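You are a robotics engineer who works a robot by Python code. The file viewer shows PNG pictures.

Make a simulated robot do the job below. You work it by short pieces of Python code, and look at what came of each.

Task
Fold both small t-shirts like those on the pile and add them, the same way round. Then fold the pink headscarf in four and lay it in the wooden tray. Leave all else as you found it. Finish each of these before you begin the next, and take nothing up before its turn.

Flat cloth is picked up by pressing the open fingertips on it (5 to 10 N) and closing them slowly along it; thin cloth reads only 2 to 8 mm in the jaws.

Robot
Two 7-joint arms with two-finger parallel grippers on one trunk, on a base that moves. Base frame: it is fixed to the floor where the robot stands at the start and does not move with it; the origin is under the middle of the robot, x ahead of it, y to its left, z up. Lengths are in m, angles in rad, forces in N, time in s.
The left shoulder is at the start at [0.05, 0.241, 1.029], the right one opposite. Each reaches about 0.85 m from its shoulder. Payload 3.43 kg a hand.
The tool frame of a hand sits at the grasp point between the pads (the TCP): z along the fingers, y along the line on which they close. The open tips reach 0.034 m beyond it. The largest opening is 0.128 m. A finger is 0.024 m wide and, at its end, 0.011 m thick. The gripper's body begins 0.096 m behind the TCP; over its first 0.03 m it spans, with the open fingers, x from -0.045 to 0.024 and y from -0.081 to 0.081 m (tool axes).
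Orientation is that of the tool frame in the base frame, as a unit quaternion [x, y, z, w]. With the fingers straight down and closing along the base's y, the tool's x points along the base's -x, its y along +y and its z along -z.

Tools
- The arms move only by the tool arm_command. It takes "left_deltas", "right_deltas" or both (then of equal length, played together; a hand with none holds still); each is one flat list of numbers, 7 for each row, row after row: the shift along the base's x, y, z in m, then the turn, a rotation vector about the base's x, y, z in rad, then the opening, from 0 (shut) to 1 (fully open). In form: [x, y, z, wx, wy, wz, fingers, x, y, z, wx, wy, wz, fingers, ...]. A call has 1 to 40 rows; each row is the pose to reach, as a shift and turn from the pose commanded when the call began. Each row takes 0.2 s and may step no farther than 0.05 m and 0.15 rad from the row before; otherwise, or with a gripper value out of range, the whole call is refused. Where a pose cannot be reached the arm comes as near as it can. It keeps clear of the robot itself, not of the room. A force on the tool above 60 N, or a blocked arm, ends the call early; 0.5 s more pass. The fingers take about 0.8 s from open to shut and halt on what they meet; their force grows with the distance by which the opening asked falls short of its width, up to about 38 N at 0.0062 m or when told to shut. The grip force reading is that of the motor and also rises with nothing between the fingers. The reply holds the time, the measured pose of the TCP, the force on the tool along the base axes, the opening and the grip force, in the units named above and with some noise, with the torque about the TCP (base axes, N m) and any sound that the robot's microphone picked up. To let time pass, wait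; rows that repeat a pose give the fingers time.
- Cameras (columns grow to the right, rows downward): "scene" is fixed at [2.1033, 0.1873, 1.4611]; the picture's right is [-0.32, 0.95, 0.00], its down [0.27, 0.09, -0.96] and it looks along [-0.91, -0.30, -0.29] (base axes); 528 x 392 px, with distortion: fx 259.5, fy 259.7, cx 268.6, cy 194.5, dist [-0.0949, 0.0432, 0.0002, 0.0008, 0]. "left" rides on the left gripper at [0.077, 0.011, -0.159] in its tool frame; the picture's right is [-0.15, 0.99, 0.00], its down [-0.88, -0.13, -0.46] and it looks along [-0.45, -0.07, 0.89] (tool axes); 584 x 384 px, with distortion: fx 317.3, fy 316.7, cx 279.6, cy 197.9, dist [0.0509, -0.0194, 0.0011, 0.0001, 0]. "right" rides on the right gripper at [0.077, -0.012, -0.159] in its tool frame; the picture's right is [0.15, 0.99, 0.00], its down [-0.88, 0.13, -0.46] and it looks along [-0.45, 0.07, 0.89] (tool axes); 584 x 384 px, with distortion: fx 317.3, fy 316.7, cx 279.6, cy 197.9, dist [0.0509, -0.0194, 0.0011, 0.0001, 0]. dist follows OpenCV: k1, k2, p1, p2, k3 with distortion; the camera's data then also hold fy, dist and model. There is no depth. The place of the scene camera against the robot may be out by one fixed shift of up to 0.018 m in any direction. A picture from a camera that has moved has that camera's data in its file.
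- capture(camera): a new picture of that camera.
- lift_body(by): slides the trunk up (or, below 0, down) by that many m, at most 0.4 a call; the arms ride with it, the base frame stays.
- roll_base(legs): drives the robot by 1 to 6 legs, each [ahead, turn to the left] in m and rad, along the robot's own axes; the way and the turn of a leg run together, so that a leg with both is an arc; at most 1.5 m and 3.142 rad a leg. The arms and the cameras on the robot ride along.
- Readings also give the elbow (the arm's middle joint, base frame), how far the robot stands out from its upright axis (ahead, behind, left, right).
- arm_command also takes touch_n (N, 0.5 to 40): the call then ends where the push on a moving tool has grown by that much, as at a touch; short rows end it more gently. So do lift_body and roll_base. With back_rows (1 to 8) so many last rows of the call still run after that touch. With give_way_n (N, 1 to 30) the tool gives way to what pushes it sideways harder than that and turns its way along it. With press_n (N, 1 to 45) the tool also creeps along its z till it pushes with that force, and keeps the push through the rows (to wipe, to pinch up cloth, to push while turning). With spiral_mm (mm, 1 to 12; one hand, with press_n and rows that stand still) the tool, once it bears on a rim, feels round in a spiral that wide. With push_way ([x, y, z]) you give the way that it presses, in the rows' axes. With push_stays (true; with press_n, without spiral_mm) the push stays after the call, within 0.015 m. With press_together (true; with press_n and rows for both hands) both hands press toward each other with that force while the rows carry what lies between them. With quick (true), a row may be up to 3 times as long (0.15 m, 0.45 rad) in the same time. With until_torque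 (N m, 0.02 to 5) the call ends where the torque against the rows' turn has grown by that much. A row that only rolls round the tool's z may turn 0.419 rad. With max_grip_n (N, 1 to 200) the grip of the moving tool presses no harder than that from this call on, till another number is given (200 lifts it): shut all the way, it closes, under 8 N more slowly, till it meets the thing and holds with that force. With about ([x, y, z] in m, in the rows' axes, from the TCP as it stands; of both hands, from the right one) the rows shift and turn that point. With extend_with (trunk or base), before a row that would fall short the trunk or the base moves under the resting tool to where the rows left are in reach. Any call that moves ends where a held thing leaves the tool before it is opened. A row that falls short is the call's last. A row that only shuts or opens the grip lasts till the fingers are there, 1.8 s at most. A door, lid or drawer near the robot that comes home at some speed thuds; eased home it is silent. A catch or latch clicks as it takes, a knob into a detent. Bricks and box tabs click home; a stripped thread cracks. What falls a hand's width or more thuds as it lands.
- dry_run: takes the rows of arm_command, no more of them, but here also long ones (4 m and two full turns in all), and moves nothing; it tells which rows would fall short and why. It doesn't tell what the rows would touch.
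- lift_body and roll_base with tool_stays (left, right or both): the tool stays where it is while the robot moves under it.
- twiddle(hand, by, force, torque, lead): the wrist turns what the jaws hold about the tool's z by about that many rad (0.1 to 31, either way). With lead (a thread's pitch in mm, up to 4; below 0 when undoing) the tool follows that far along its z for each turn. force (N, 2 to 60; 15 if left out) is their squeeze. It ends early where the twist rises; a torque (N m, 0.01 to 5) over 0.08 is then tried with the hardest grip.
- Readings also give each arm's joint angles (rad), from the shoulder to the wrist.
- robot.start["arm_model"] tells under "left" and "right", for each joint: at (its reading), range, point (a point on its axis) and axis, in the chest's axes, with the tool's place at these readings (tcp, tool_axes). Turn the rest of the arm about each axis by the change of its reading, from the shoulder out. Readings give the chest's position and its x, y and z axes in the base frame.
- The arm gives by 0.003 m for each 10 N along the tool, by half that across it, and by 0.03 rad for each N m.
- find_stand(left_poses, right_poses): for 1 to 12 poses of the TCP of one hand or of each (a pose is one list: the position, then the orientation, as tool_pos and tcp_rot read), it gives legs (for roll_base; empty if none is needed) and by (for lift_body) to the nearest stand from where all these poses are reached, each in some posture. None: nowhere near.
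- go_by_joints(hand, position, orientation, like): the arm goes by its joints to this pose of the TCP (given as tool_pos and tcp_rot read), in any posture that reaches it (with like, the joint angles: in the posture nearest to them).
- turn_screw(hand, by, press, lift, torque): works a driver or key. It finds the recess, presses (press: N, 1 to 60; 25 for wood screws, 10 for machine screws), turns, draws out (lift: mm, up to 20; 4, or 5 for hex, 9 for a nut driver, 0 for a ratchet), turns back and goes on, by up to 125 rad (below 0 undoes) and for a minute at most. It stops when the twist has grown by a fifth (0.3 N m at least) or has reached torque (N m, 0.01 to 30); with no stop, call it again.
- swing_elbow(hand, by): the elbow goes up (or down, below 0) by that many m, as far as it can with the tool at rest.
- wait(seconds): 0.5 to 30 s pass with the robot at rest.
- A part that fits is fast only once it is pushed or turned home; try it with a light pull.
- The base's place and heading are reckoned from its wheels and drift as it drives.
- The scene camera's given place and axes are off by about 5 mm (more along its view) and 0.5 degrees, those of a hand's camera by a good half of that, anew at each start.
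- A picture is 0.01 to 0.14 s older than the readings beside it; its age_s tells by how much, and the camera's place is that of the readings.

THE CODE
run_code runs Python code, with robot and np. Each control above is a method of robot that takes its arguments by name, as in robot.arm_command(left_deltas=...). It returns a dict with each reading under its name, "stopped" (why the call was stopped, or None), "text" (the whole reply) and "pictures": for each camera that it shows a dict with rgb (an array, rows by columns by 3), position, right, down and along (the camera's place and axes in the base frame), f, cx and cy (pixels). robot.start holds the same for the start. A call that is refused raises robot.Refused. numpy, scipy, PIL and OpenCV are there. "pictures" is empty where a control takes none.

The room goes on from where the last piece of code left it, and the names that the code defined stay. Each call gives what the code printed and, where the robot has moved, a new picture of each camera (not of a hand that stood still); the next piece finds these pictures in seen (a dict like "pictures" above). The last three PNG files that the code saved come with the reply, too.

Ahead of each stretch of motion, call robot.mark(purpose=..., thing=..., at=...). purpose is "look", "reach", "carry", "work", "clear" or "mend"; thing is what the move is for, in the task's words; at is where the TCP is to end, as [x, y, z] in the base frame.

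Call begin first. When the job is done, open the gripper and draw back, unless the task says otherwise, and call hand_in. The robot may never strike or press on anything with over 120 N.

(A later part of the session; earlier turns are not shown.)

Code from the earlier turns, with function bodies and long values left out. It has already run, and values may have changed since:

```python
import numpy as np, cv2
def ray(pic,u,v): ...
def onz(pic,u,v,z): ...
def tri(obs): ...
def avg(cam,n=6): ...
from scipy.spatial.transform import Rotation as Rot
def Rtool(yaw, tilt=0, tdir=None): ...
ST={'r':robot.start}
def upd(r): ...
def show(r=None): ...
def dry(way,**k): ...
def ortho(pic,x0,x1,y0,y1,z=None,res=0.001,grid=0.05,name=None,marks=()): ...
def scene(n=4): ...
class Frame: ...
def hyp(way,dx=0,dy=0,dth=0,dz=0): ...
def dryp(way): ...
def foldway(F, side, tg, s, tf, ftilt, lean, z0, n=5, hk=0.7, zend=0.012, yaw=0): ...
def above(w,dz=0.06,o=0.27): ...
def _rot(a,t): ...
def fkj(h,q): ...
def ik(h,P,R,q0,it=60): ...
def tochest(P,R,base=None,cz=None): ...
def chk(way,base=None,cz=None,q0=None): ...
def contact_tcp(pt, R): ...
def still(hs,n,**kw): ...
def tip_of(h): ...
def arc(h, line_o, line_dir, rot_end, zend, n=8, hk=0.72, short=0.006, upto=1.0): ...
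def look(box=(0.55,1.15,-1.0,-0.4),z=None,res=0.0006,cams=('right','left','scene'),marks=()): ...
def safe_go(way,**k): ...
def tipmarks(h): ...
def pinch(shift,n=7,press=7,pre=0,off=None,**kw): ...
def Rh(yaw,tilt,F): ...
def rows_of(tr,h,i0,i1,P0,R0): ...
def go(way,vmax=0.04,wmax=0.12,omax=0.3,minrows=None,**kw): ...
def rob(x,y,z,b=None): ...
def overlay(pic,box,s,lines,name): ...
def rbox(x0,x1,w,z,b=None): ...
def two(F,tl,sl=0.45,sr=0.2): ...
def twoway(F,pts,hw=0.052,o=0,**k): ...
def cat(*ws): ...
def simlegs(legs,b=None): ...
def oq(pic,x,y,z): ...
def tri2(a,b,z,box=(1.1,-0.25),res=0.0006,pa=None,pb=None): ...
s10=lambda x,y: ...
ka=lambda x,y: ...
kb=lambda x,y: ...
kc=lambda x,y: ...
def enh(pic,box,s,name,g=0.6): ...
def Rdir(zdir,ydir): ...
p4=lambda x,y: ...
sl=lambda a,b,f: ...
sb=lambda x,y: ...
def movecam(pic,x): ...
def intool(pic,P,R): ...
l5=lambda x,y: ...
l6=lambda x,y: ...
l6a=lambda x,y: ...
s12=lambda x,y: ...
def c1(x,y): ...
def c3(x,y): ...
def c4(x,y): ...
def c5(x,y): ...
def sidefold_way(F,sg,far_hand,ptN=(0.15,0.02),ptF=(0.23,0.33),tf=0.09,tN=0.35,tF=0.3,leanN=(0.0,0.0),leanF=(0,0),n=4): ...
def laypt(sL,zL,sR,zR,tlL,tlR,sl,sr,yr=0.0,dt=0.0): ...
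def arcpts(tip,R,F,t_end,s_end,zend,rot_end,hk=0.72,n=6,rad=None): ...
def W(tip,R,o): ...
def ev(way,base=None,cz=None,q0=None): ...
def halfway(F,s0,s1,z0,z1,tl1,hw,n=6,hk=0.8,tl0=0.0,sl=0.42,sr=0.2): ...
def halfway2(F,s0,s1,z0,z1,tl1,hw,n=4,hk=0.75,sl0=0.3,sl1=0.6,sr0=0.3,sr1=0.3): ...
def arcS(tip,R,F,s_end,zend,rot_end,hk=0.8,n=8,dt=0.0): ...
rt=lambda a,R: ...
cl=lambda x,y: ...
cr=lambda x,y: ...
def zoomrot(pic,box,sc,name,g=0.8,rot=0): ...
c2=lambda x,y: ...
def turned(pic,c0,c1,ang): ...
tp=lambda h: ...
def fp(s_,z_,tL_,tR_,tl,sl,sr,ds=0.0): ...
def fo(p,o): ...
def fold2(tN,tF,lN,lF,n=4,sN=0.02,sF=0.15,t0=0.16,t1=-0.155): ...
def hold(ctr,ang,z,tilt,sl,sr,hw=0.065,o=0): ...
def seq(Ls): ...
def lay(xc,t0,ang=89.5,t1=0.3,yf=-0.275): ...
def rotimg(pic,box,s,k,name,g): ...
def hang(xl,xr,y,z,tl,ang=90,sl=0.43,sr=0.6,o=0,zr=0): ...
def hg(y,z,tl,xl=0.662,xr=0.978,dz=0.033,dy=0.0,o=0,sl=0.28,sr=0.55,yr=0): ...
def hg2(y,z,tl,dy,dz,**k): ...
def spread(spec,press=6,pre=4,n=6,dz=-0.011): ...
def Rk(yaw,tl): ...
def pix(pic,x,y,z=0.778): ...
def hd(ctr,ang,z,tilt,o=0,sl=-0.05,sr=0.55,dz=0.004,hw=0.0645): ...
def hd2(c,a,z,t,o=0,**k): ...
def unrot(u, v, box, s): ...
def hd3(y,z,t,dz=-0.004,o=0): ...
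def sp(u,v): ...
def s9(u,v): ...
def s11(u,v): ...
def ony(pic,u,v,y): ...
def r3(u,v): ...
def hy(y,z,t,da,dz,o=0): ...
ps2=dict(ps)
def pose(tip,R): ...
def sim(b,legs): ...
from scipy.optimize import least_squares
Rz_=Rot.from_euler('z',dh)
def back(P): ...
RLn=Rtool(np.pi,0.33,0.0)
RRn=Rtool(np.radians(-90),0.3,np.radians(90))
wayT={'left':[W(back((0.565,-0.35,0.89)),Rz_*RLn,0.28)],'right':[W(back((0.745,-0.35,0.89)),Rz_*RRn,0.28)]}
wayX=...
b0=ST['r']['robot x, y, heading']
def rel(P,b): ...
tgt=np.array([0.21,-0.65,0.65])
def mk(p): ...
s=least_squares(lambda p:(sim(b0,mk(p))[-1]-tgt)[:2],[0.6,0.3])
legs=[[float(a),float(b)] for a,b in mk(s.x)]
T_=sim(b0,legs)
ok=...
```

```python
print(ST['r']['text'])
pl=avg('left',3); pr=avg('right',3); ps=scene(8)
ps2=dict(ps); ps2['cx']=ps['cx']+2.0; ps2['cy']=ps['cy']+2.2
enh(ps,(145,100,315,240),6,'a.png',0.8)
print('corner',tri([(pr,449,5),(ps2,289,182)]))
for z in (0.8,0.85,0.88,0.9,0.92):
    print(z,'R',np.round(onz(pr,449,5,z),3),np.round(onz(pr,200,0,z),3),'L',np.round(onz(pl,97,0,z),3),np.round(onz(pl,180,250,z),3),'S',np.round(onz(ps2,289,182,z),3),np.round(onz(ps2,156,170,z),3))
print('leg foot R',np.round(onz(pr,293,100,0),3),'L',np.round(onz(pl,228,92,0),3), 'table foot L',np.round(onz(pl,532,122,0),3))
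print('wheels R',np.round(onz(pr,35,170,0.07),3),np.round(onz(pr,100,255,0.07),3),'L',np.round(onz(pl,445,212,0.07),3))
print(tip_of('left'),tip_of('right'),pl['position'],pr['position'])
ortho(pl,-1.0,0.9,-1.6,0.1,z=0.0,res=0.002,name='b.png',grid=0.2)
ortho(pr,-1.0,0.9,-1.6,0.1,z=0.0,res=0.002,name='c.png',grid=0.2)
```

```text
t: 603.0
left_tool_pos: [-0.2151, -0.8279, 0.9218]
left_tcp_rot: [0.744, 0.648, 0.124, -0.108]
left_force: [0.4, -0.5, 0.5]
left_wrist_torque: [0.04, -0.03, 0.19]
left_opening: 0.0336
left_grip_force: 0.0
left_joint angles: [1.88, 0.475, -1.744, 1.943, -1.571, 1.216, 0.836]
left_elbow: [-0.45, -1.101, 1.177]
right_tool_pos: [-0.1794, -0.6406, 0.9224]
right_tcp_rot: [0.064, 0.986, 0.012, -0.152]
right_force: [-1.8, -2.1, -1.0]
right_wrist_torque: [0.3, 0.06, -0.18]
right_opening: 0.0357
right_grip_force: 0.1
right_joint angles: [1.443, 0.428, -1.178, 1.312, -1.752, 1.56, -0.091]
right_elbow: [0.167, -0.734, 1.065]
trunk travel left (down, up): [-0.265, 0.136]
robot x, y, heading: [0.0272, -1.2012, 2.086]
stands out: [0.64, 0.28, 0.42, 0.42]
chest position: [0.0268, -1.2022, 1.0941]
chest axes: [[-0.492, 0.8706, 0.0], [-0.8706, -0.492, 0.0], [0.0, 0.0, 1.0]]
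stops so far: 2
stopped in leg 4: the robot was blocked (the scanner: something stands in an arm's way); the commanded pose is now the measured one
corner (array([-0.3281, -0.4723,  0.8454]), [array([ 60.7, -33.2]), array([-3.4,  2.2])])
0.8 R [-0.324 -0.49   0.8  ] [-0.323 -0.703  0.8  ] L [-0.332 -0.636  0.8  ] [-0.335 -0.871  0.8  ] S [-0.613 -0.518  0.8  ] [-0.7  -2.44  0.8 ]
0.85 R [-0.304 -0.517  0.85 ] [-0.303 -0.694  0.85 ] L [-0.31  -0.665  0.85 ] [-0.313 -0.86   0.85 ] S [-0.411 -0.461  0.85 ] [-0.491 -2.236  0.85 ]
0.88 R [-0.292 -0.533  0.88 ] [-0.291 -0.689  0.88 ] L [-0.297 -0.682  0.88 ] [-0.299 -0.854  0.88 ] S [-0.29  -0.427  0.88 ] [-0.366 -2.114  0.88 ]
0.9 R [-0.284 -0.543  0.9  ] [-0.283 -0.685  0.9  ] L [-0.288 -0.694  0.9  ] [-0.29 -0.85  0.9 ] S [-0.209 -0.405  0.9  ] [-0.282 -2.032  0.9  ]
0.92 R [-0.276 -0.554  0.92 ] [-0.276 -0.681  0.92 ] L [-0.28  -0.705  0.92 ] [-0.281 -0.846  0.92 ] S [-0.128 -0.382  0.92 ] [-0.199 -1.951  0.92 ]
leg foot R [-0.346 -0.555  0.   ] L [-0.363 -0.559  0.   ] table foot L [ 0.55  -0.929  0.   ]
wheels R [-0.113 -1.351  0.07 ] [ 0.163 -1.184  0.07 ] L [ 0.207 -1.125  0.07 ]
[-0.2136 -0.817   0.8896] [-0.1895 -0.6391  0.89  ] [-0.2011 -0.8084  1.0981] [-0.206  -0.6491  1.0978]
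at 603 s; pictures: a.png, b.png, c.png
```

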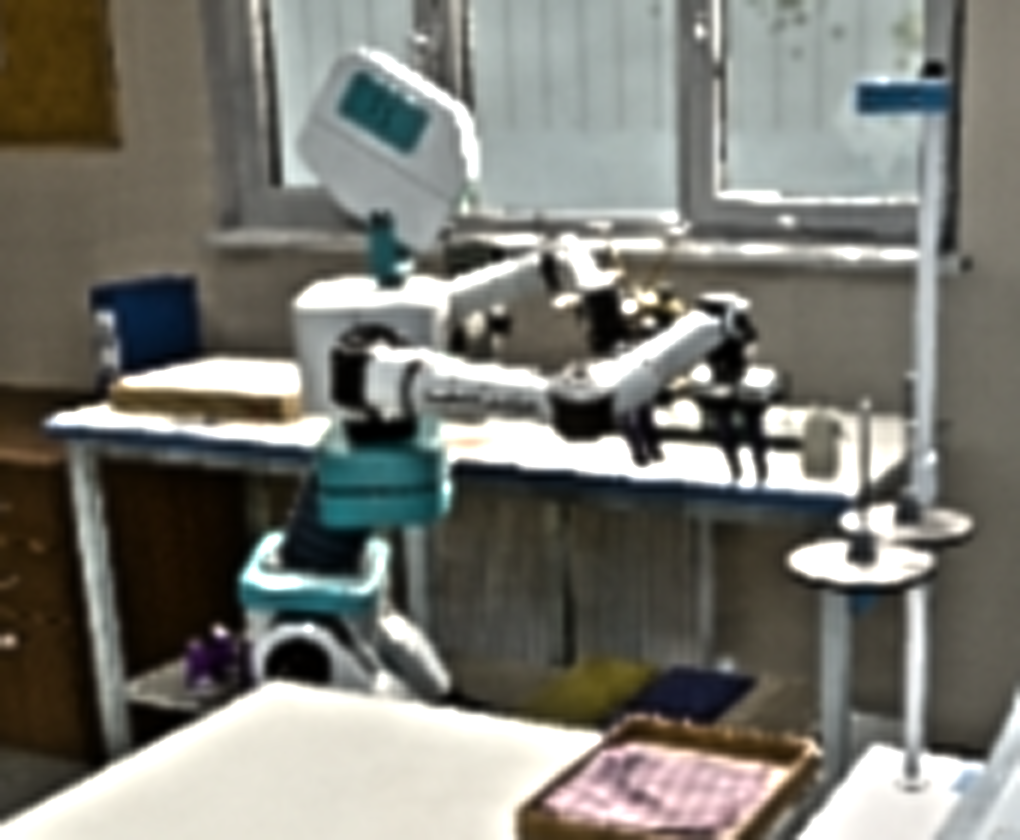

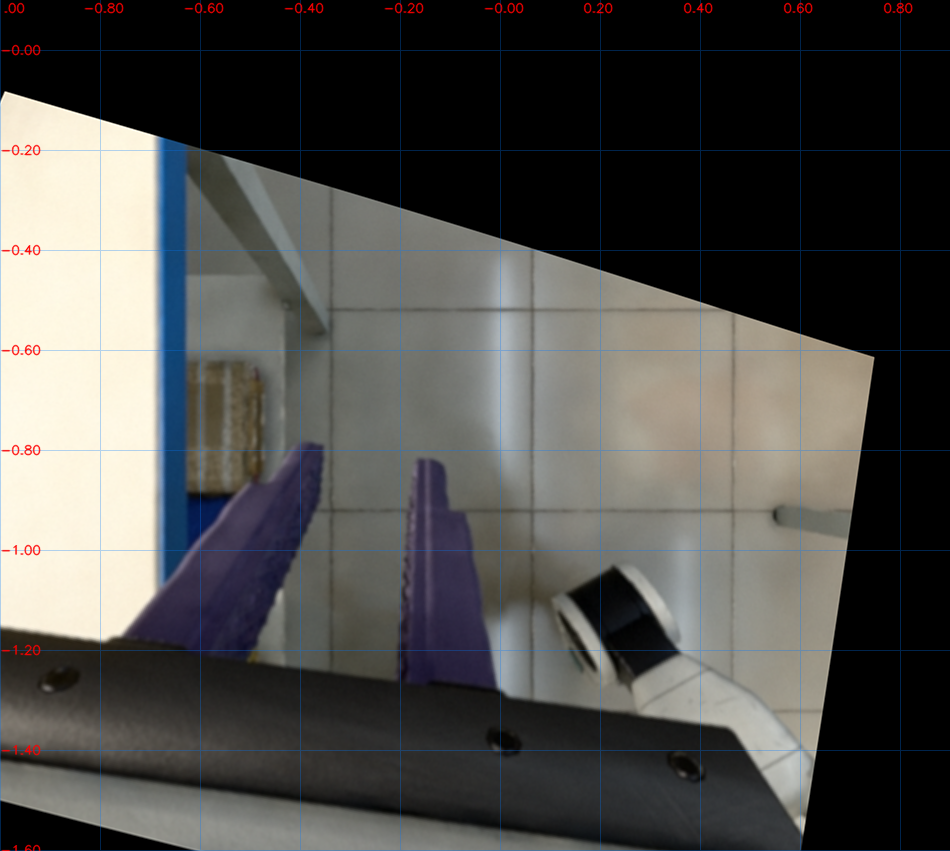

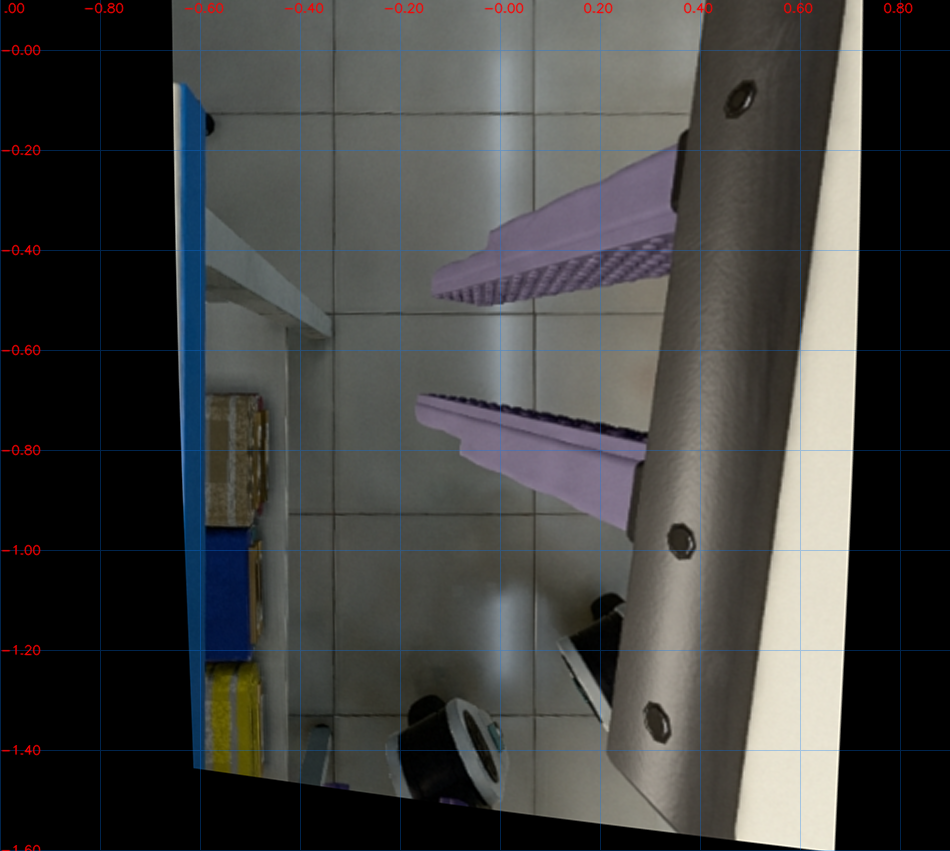

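```python
for nm,b,t in [('gold column',(254.5,166.5),(254.5,151)),('gold arm L',(240,171),(236,150)),('gold arm R',(277,174),(267.5,151)),('other machine',(226,166),(224,141)),('cup',(282,179),(282,168))]:
    B_=onz(ps2,*b,0.875); o,d=ray(ps2,*t); Tt=o+d*(B_[0]-o[0])/d[0]
    print(nm,np.round(B_,2),np.round(Tt,2))
b1=ST['r']['robot x, y, heading']
def report(legs):
    T_=sim(b1,legs); print(np.round(legs,3)); print(np.round(T_[19::10],2))
    print('table corner',np.hypot(T_[:,0]-0.52,T_[:,1]+0.99).min().round(3),'leg',np.hypot(T_[:,0]-0.56,T_[:,1]+0.93).min().round(3))
    for nm in ('left_elbow','right_elbow','left_tool_pos','right_tool_pos'):
        q=rel(ST['r'][nm],np.array(b1)); Wd=np.array([[x+np.cos(h)*q[0]-np.sin(h)*q[1],y+np.sin(h)*q[0]+np.cos(h)*q[1]] for x,y,h in T_])
        print(nm,'end',np.round(Wd[-1],2),'min x',Wd[:,0].min().round(2),'pole',np.hypot(Wd[:,0]-0.537,Wd[:,1]+0.15).min().round(2))
        if nm=='left_elbow': print(np.round(Wd[::5][:12],2).tolist())
def mk(p): return [[-0.12,-0.55],[p[0],0.0],[p[1],tgt[2]-b1[2]+0.55],[0.06,0.0]]
s=least_squares(lambda p:(sim(b1,mk(p))[-1]-tgt)[:2],[0.3,0.3]); legs=[[float(a),float(b)] for a,b in mk(s.x)]; report(legs)
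```

```text
gold column [-0.98 -1.08  0.88] [-0.98 -1.08  1.07]
gold arm L [-0.65 -1.12  0.88] [-0.65 -1.16  1.12]
gold arm R [-0.63 -0.66  0.88] [-0.63 -0.77  1.12]
other machine [-0.9  -1.44  0.88] [-0.9  -1.46  1.19]
cup [-0.41 -0.53  0.88] [-0.41 -0.54  0.99]
[[-0.12  -0.55 ]
 [ 0.454  0.   ]
 [ 0.205 -0.886]
 [ 0.06   0.   ]]
[[ 0.06 -1.32  1.54]
 [ 0.06 -1.09  1.54]
 [ 0.07 -0.86  1.54]
 [ 0.1  -0.76  1.09]
 [ 0.16 -0.69  0.65]
 [ 0.19 -0.67  0.65]
 [ 0.21 -0.65  0.65]]
table corner 0.453 leg 0.448
left_elbow end [ 0.25 -0.16] min x -0.44 pole 0.29
[[-0.44, -1.09], [-0.41, -1.06], [-0.38, -1.02], [-0.33, -1.0], [-0.3, -0.96], [-0.29, -0.85], [-0.29, -0.73], [-0.29, -0.62], [-0.27, -0.5], [-0.17, -0.39], [-0.05, -0.29], [0.08, -0.23]]
right_elbow end [ 0.69 -0.73] min x 0.18 pole 0.4
left_tool_pos end [ 0.55 -0.36] min x -0.2 pole 0.21
right_tool_pos end [ 0.74 -0.37] min x -0.16 pole 0.15
at 603 s; pictures: none, as the robot has not moved
```

```python
def mk(p): return [[0.0,p[1]],[p[0],0.0],[0.15,tgt[2]-b1[2]-p[1]],[0.15,0.0]]
s=least_squares(lambda p:(sim(b1,mk(p))[-1]-tgt)[:2],[0.3,-0.5]); legs=[[float(a),float(b)] for a,b in mk(s.x)]; report(legs)
robot.mark(purpose='mend',thing='pink headscarf: go to the table end to square its upper half in the tray',at=[0.74,-0.37,0.92])
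r=upd(robot.roll_base(legs=legs)); show()
```

```text
[[ 0.    -0.513]
 [ 0.331  0.   ]
 [ 0.15  -0.923]
 [ 0.15   0.   ]]
[[ 0.03 -1.2   1.57]
 [ 0.03 -1.04  1.57]
 [ 0.03 -0.87  1.57]
 [ 0.04 -0.8   1.11]
 [ 0.09 -0.74  0.65]
 [ 0.15 -0.7   0.65]
 [ 0.21 -0.65  0.65]]
table corner 0.46 leg 0.448
left_elbow end [ 0.25 -0.16] min x -0.45 pole 0.29
[[-0.45, -1.09], [-0.43, -1.03], [-0.4, -0.97], [-0.37, -0.92], [-0.34, -0.86], [-0.34, -0.78], [-0.34, -0.7], [-0.34, -0.62], [-0.32, -0.52], [-0.23, -0.42], [-0.12, -0.33], [0.01, -0.28]]
right_elbow end [ 0.69 -0.73] min x 0.18 pole 0.41
left_tool_pos end [ 0.55 -0.36] min x -0.21 pole 0.21
right_tool_pos end [ 0.74 -0.37] min x -0.16 pole 0.21
t 605.1 stopped stopped in leg 1: the robot was blocked (the scanner: something stands in an arm's way); the commanded pose is now the measured one base [0.0225, -1.2014, 2.073] chest z 1.0941
  left [-0.2104, -0.8249, 0.9218] F [0.3, -0.6, 0.6] open 0.0336 grip 0.0 elb [-0.449, -1.095, 1.177] q [1.88, 0.475, -1.744, 1.943, -1.571, 1.216, 0.836]
  right [-0.1724, -0.6381, 0.9224] F [-1.8, -2.1, -1.0] open 0.0357 grip 0.0 elb [0.173, -0.736, 1.065] q [1.443, 0.428, -1.178, 1.312, -1.752, 1.56, -0.091]
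at 605 s; pictures: scene, right, left
```

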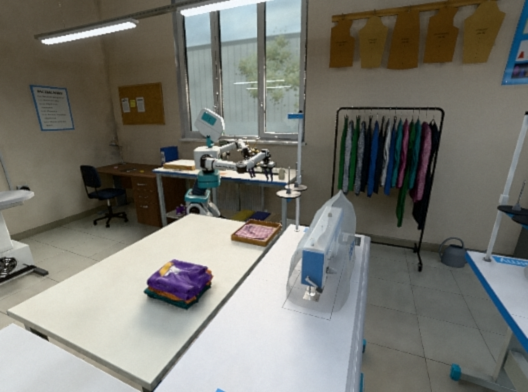

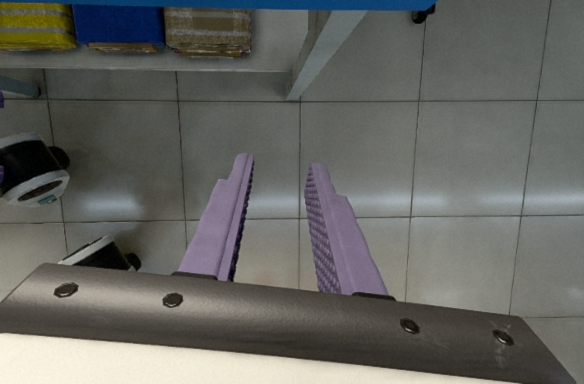

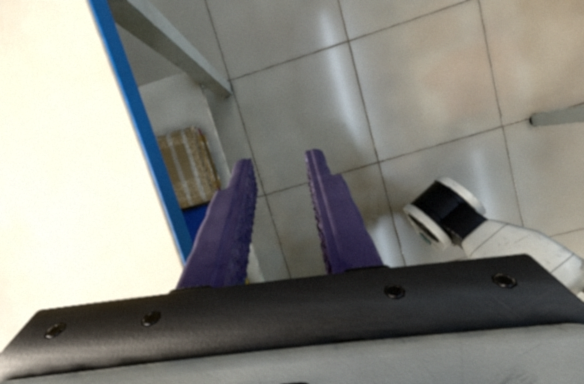

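```python
b1=ST['r']['robot x, y, heading']
tgt=np.array([0.225,-0.655,0.65])
def mk(p): return [[-0.2,0.0],[0.0,p[1]],[p[0],0.0],[0.1,tgt[2]-b1[2]-p[1]],[0.1,0.0]]
s=least_squares(lambda p:(sim(b1,mk(p))[-1]-tgt)[:2],[0.5,-0.5]); legs=[[float(a),float(b)] for a,b in mk(s.x)]; report(legs)
```

```text
[[-0.2    0.   ]
 [ 0.    -0.476]
 [ 0.575  0.   ]
 [ 0.1   -0.947]
 [ 0.1    0.   ]]
[[ 0.12 -1.38  2.07]
 [ 0.12 -1.38  1.83]
 [ 0.12 -1.38  1.6 ]
 [ 0.11 -1.09  1.6 ]
 [ 0.1  -0.8   1.6 ]
 [ 0.11 -0.75  1.12]
 [ 0.15 -0.72  0.65]
 [ 0.19 -0.69  0.65]
 [ 0.22 -0.66  0.65]]
table corner 0.411 leg 0.433
left_elbow end [ 0.26 -0.17] min x -0.44 pole 0.28
[[-0.44, -1.1], [-0.42, -1.15], [-0.4, -1.19], [-0.37, -1.24], [-0.35, -1.26], [-0.33, -1.2], [-0.31, -1.15], [-0.28, -1.1], [-0.25, -1.04], [-0.26, -0.89], [-0.26, -0.75], [-0.26, -0.61]]
right_elbow end [ 0.71 -0.74] min x 0.18 pole 0.32
left_tool_pos end [ 0.56 -0.37] min x -0.21 pole 0.22
right_tool_pos end [ 0.75 -0.38] min x -0.17 pole 0.14
at 605 s; pictures: none, as the robot has not moved
```

```python
def mk(p): return [[-0.2,0.0],[0.0,p[1]],[p[0],0.0],[0.1,0.82-b1[2]-p[1]],[0.18,tgt[2]-0.82]]
s=least_squares(lambda p:(sim(b1,mk(p))[-1]-tgt)[:2],[0.5,-0.5]); legs=[[float(a),float(b)] for a,b in mk(s.x)]; report(legs)
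robot.mark(purpose='mend',thing='pink headscarf: go to the table end to square its upper half in the tray',at=[0.75,-0.38,0.92])
r=upd(robot.roll_base(legs=legs)); show()
```

```text
[[-0.2    0.   ]
 [ 0.    -0.39 ]
 [ 0.512  0.   ]
 [ 0.1   -0.863]
 [ 0.18  -0.17 ]]
[[ 0.12 -1.38  2.07]
 [ 0.12 -1.38  1.88]
 [ 0.12 -1.38  1.68]
 [ 0.09 -1.12  1.68]
 [ 0.06 -0.87  1.68]
 [ 0.07 -0.82  1.25]
 [ 0.09 -0.78  0.82]
 [ 0.16 -0.71  0.73]
 [ 0.22 -0.66  0.65]]
table corner 0.442 leg 0.433
left_elbow end [ 0.26 -0.17] min x -0.44 pole 0.28
[[-0.44, -1.1], [-0.42, -1.15], [-0.4, -1.19], [-0.37, -1.24], [-0.35, -1.26], [-0.34, -1.22], [-0.32, -1.17], [-0.3, -1.13], [-0.28, -1.07], [-0.29, -0.95], [-0.31, -0.82], [-0.32, -0.69]]
right_elbow end [ 0.71 -0.74] min x 0.18 pole 0.38
left_tool_pos end [ 0.56 -0.37] min x -0.21 pole 0.22
right_tool_pos end [ 0.75 -0.38] min x -0.17 pole 0.2
t 614.4 stopped None base [0.2245, -0.6625, 0.631] chest z 1.0941
  left [0.5693, -0.3748, 0.9216] F [1.4, 0.4, -0.1] open 0.0336 grip 0.2 elb [0.27, -0.174, 1.177] q [1.878, 0.475, -1.742, 1.944, -1.573, 1.218, 0.838]
  right [0.7595, -0.3878, 0.9226] F [-2.0, -0.1, -1.3] open 0.0357 grip 0.1 elb [0.709, -0.743, 1.065] q [1.443, 0.428, -1.178, 1.314, -1.752, 1.56, -0.091]
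at 614 s; pictures: scene, right, left
```

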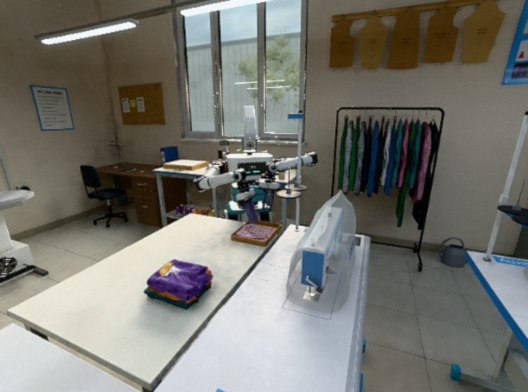

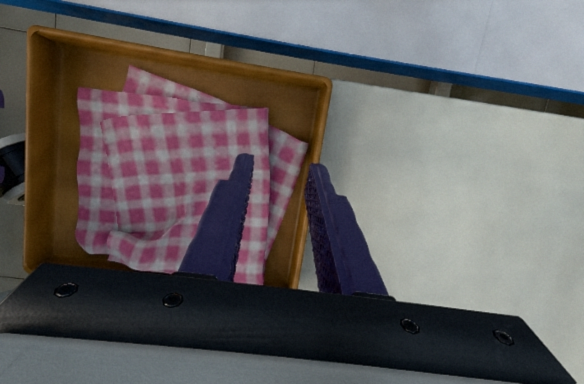

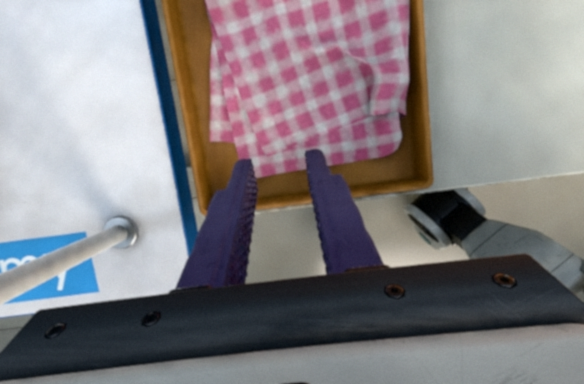

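```python
pl=avg('left',10); pr=avg('right',10)
def gam(pic,g,k=1.0):
    q=dict(pic); q['rgb']=((pic['rgb']/255.*k).clip(0,1)**g*255).astype(np.uint8); return q
ortho(gam(pl,0.9,1.2),0.52,0.84,-0.52,-0.24,z=0.778,res=0.0003,name='a.png',grid=0.02)
ortho(gam(pr,0.9,1.5),0.52,0.84,-0.52,-0.24,z=0.778,res=0.0003,name='b.png',grid=0.02)
enh(pr,(10,10,350,300),3,'c.png',0.7)
print(pl['position'],pr['position'])
```

```text
[ 0.59   -0.3866  1.0978] [ 0.7483 -0.3617  1.098 ]
at 614 s; pictures: a.png, b.png, c.png
```

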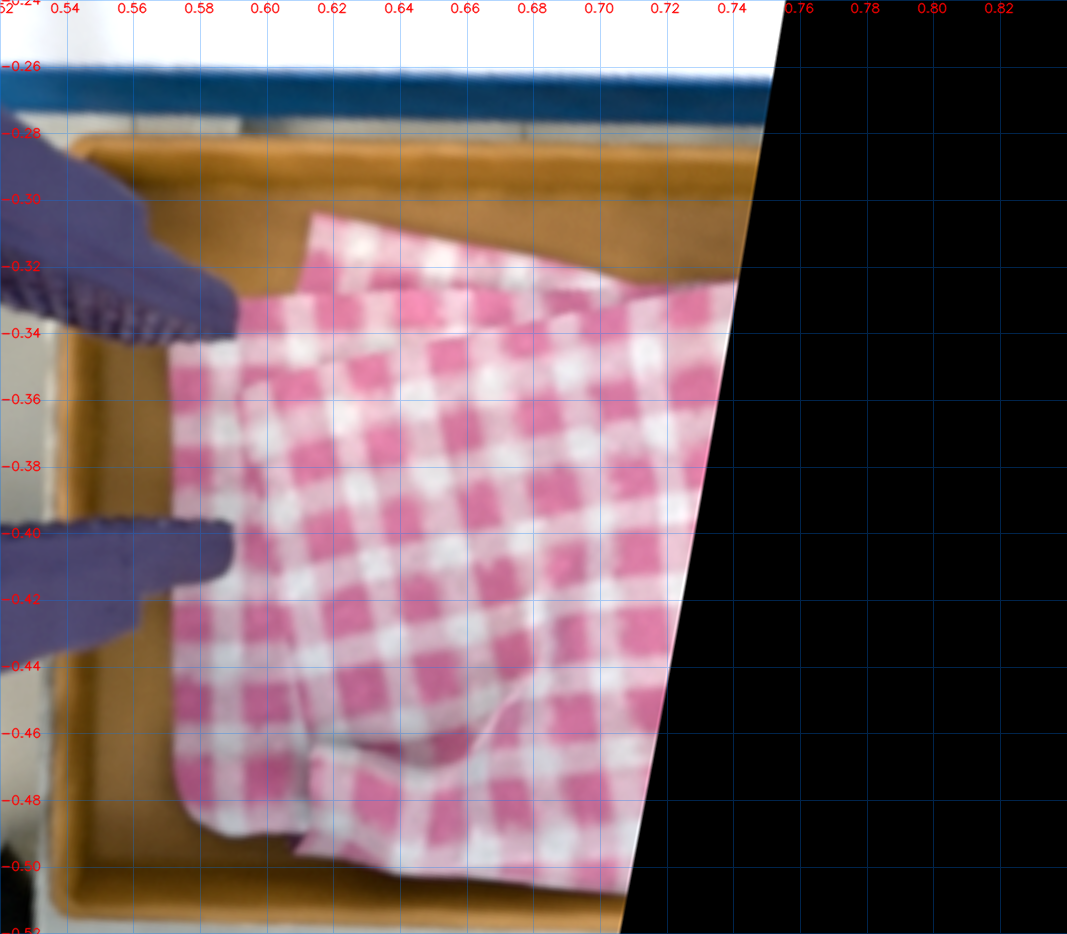

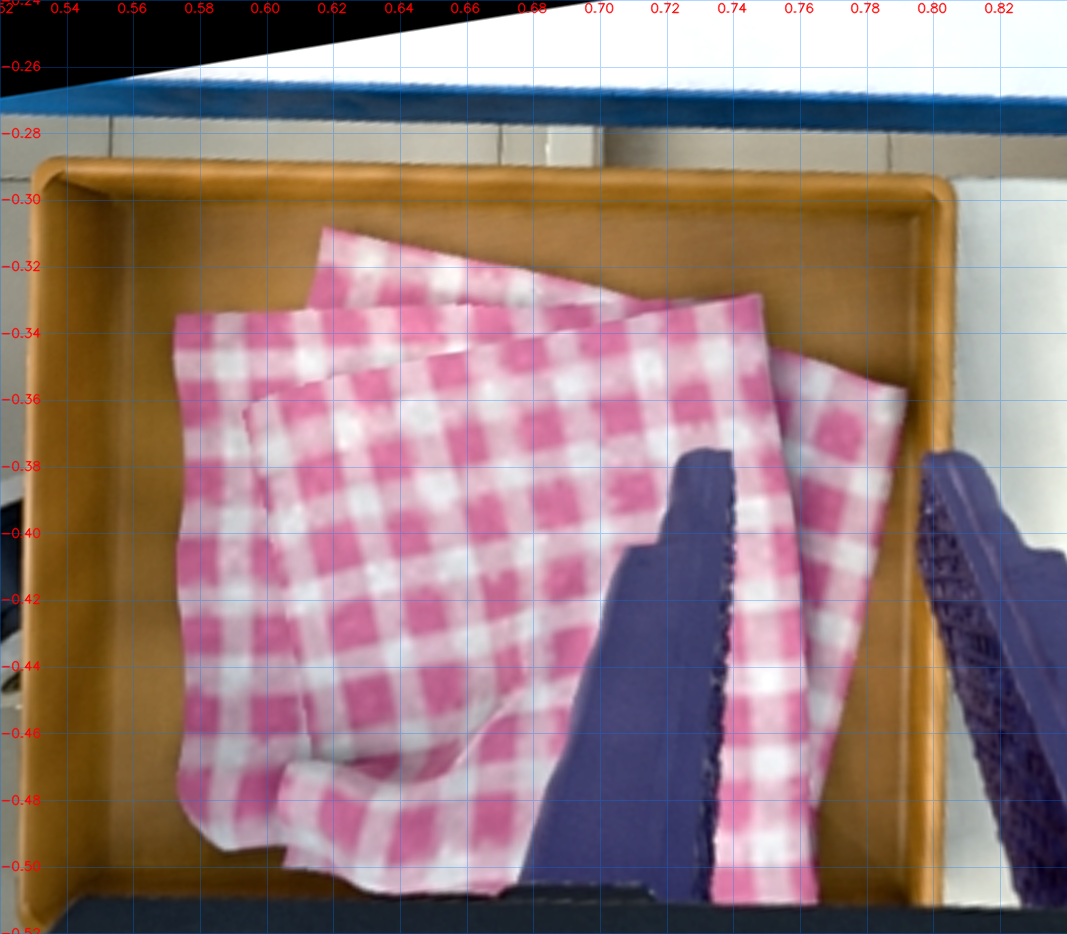

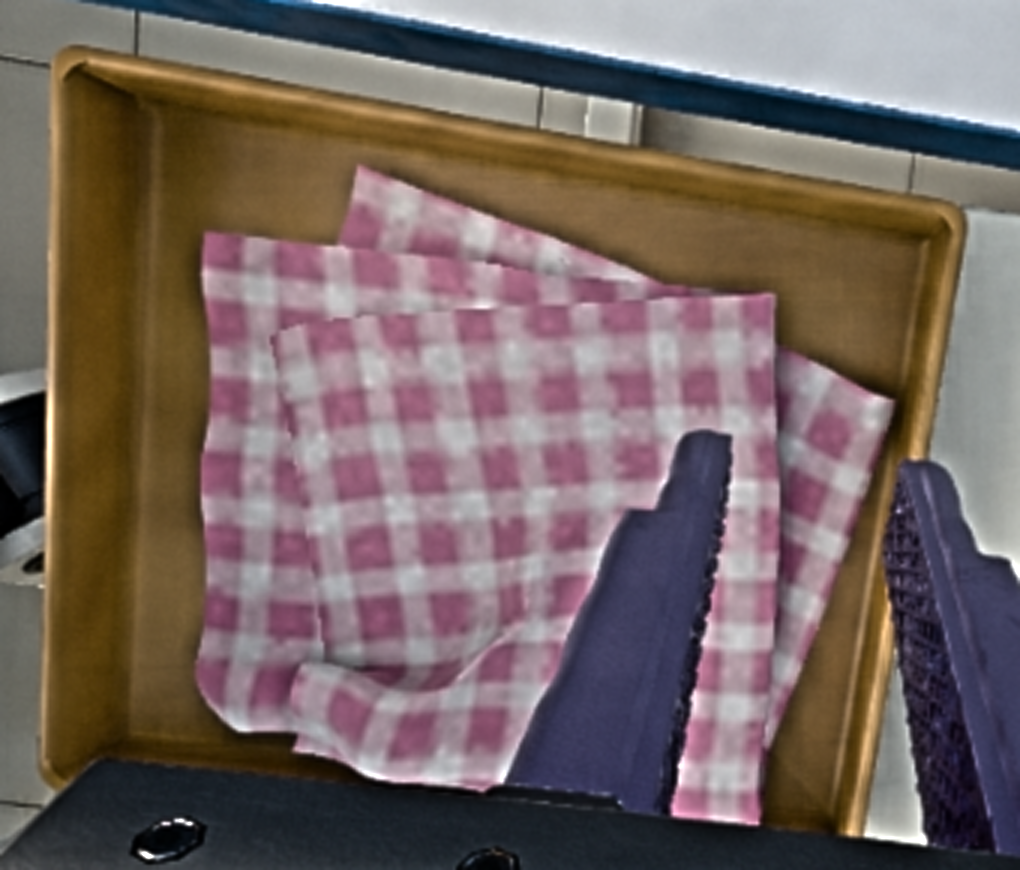

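```python
RLn=Rtool(np.pi,0.45,0.0); RRn=Rtool(np.radians(-90),0.1,np.radians(90))
way={'left':[W(np.array([0.59,-0.356,0.812]),RLn,0.25)],'right':[W(np.array([0.741,-0.33,0.812]),RRn,0.30)]}
r=dry(way,vmax=0.018)
if 'every row is in reach' in r['text']:
    robot.mark(purpose='mend',thing='pink headscarf: take the far corners of its upper half',at=list(map(float,way['right'][-1][0])))
    go(way,vmax=0.018); show()
    pl=avg('left',8); pr=avg('right',8)
    ortho(gam(pl,0.9,1.2),0.53,0.70,-0.44,-0.28,z=0.778,res=0.0002,name='a.png',grid=0.01)
    ortho(gam(pr,0.9,1.5),0.66,0.83,-0.42,-0.28,z=0.778,res=0.0002,name='b.png',grid=0.01)
```

```text
6 rows: every row is in reach
t 616.1 stopped None base [0.2246, -0.6624, 0.631] chest z 1.0942
  left [0.575, -0.3563, 0.8427] F [1.2, 0.1, 2.6] open 0.0336 grip 0.1 elb [0.259, -0.158, 1.128] q [1.714, 0.543, -1.859, 2.014, -1.923, 1.04, 0.958]
  right [0.741, -0.3339, 0.8461] F [-1.6, 0.2, 0.2] open 0.0385 grip 0.0 elb [0.663, -0.647, 1.058] q [1.438, 0.086, -1.316, 0.853, -1.815, 1.566, -0.197]
at 616 s; pictures: scene, right, left, a.png, b.png
```

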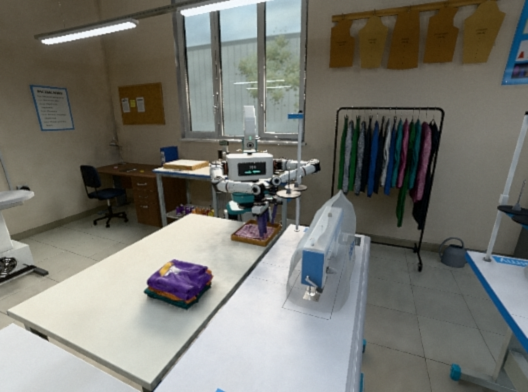

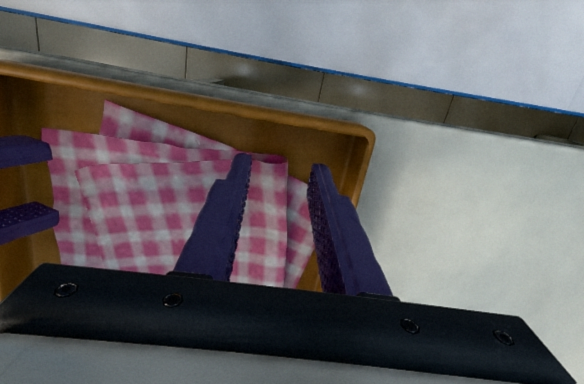

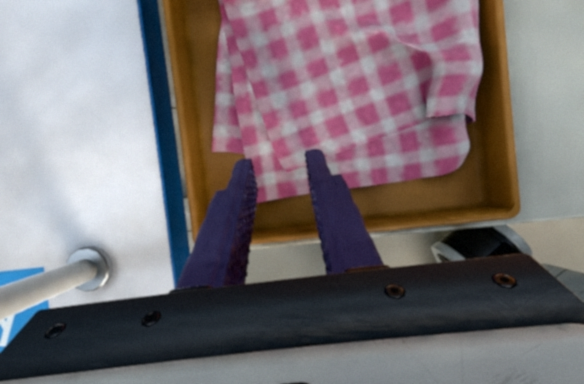

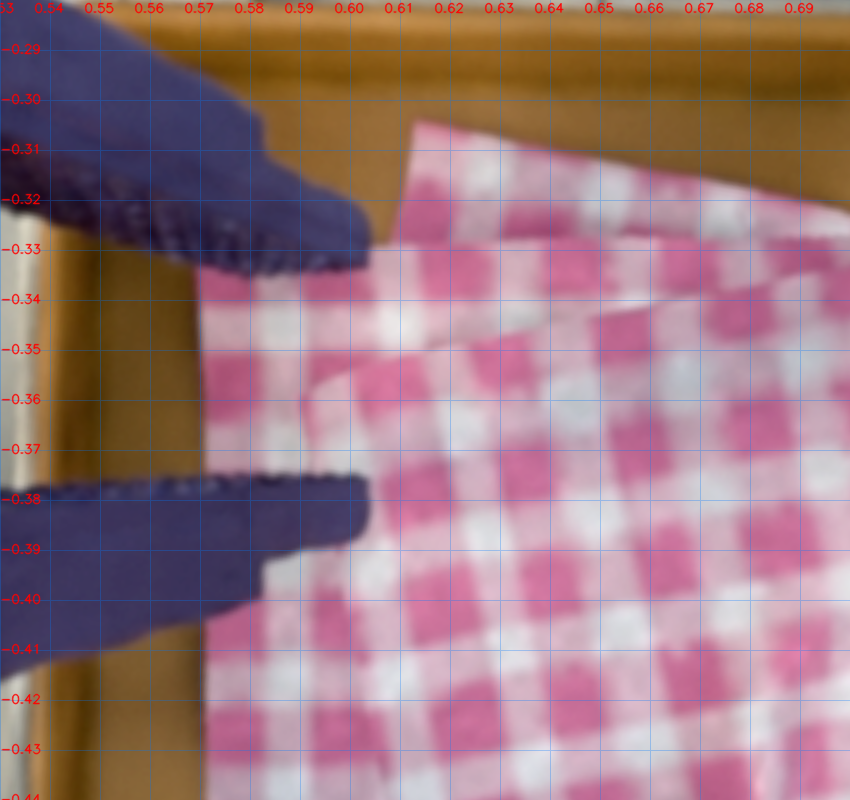

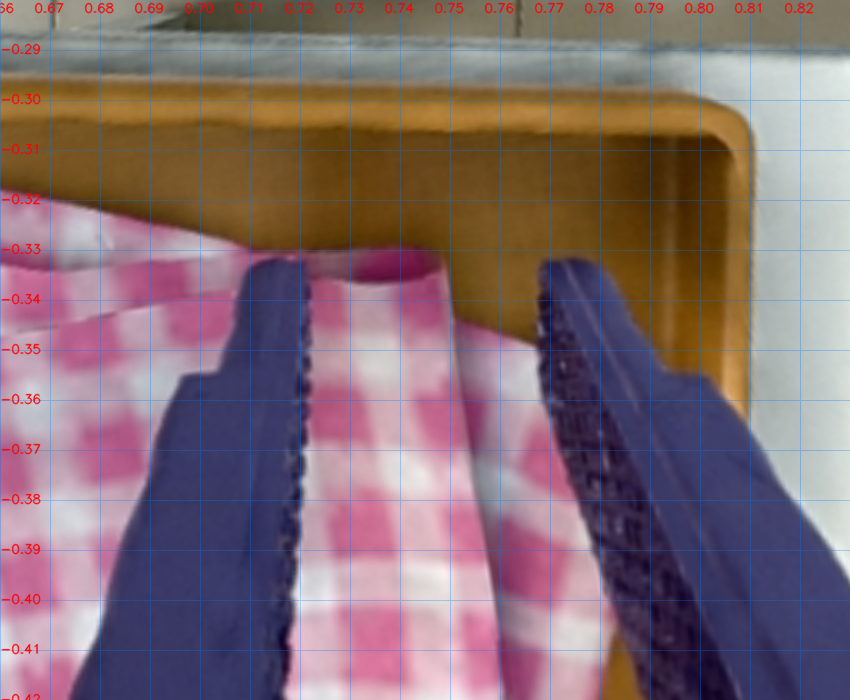

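```python
way={'left':[W(np.array([0.591,-0.355,0.7835]),RLn,0.25)],'right':[W(np.array([0.7415,-0.327,0.7805]),RRn,0.30)]}
go(way,vmax=0.01); print(tip_of('left'),tip_of('right'),ST['r']['left_force'],ST['r']['right_force'])
r=pinch({'left':[0,0,0],'right':[-0.0175,0,0]},n=7,press=6,pre=5); show(); print(tip_of('left'),tip_of('right'))
pl=avg('left',6); pr=avg('right',6)
enh(pl,(170,40,420,260),4,'a.png',0.7); enh(pr,(0,60,420,290),2.6,'b.png',0.6)
```

```text
[ 0.5911 -0.3549  0.7832] [ 0.7416 -0.3266  0.7808] [2.0, 0.1, 1.3] [-3.5, 0.4, -0.6]
t 621.0 stopped None base [0.2246, -0.6624, 0.631] chest z 1.0961
  left [0.5763, -0.3551, 0.8131] F [1.0, -0.3, 6.1] open 0.0021 grip 38.4 elb [0.262, -0.158, 1.112] q [1.651, 0.536, -1.901, 1.993, -2.019, 0.99, 0.99]
  right [0.725, -0.3294, 0.8137] F [-1.6, 1.6, 6.4] open 0.0018 grip 37.7 elb [0.659, -0.646, 1.041] q [1.379, 0.077, -1.342, 0.881, -1.838, 1.51, -0.155]
[ 0.5913 -0.3552  0.7826] [ 0.725  -0.3259  0.7799]
at 621 s; pictures: scene, right, left, a.png, b.png
```

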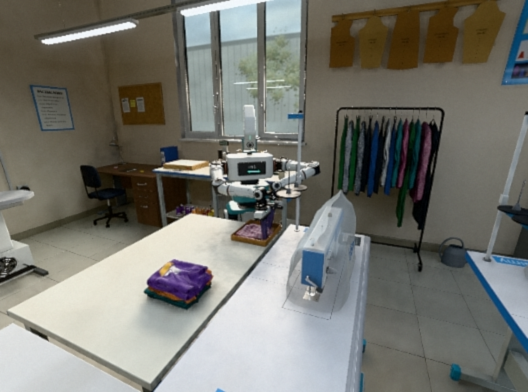

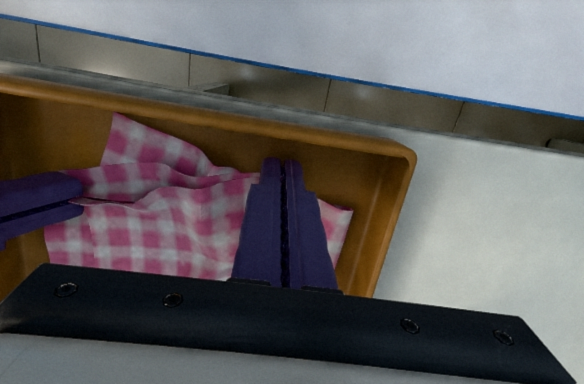

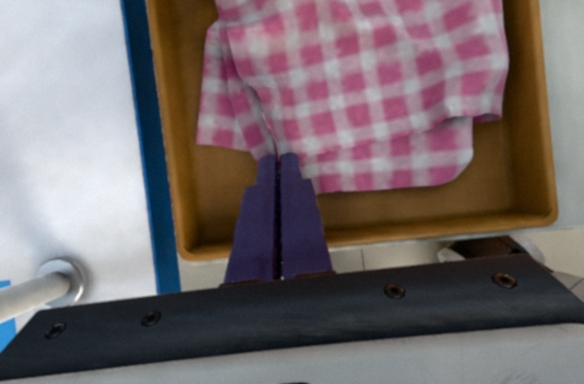

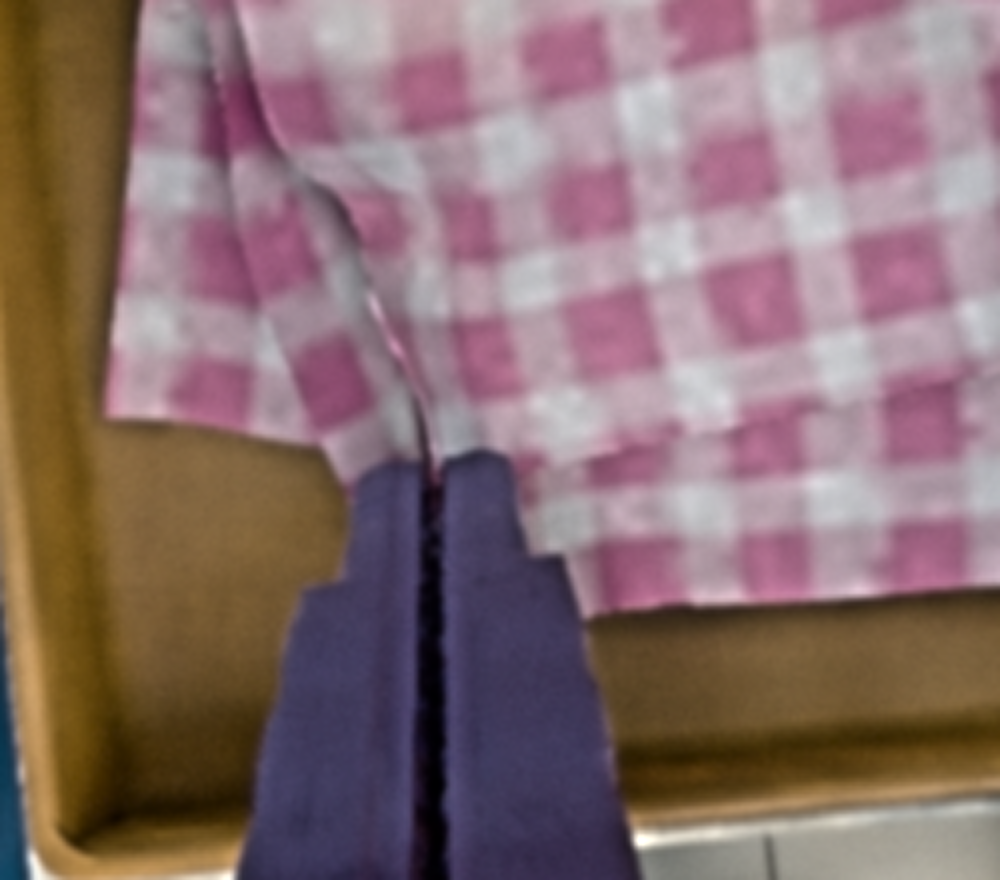

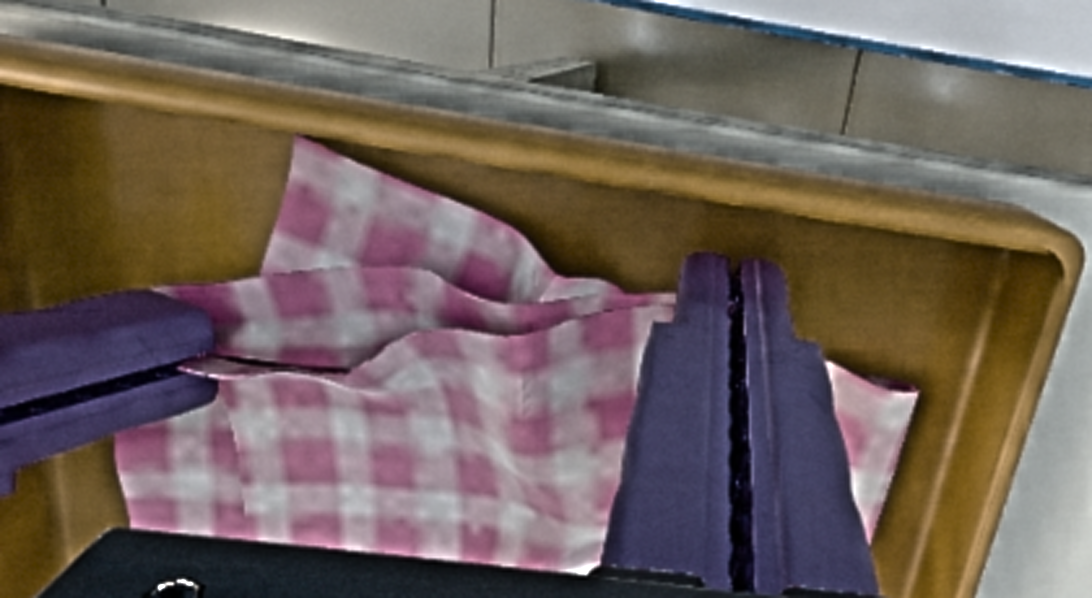

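```python
Rz=lambda d: Rot.from_euler('z',np.radians(d))
way={'left':[W(np.array([0.593,-0.362,0.803]),Rz(-1)*RLn,0),W(np.array([0.598,-0.38,0.832]),Rz(-4)*RLn,0)],
     'right':[W(np.array([0.726,-0.338,0.805]),Rz(-1)*RRn,0),W(np.array([0.731,-0.368,0.842]),Rz(-4)*RRn,0)]}
r=dry(way,vmax=0.012)
if 'every row is in reach' in r['text']:
    robot.mark(purpose='work',thing='pink headscarf: lay its upper half square on the lower half',at=list(map(float,way['right'][-1][0])))
    go(way,vmax=0.012); show()
    pl=avg('left',6); pr=avg('right',6); ps=scene(6)
    enh(pl,(130,0,560,290),2.6,'a.png',0.7); enh(pr,(0,20,420,290),2.6,'b.png',0.6); enh(ps,(222,195,292,255),13,'c.png',0.7)
```

```text
7 rows: every row is in reach
t 623.2 stopped None base [0.2246, -0.6624, 0.631] chest z 1.096
  left [0.5833, -0.3788, 0.8601] F [1.7, -0.6, 0.2] open 0.0018 grip 37.9 elb [0.273, -0.166, 1.136] q [1.731, 0.49, -1.819, 1.995, -1.864, 1.059, 0.904]
  right [0.7302, -0.3722, 0.8716] F [-3.0, 1.8, -2.4] open 0.0018 grip 37.7 elb [0.688, -0.69, 1.062] q [1.44, 0.246, -1.297, 1.145, -1.785, 1.637, 0.0]
at 623 s; pictures: scene, right, left, a.png, b.png, c.png
```

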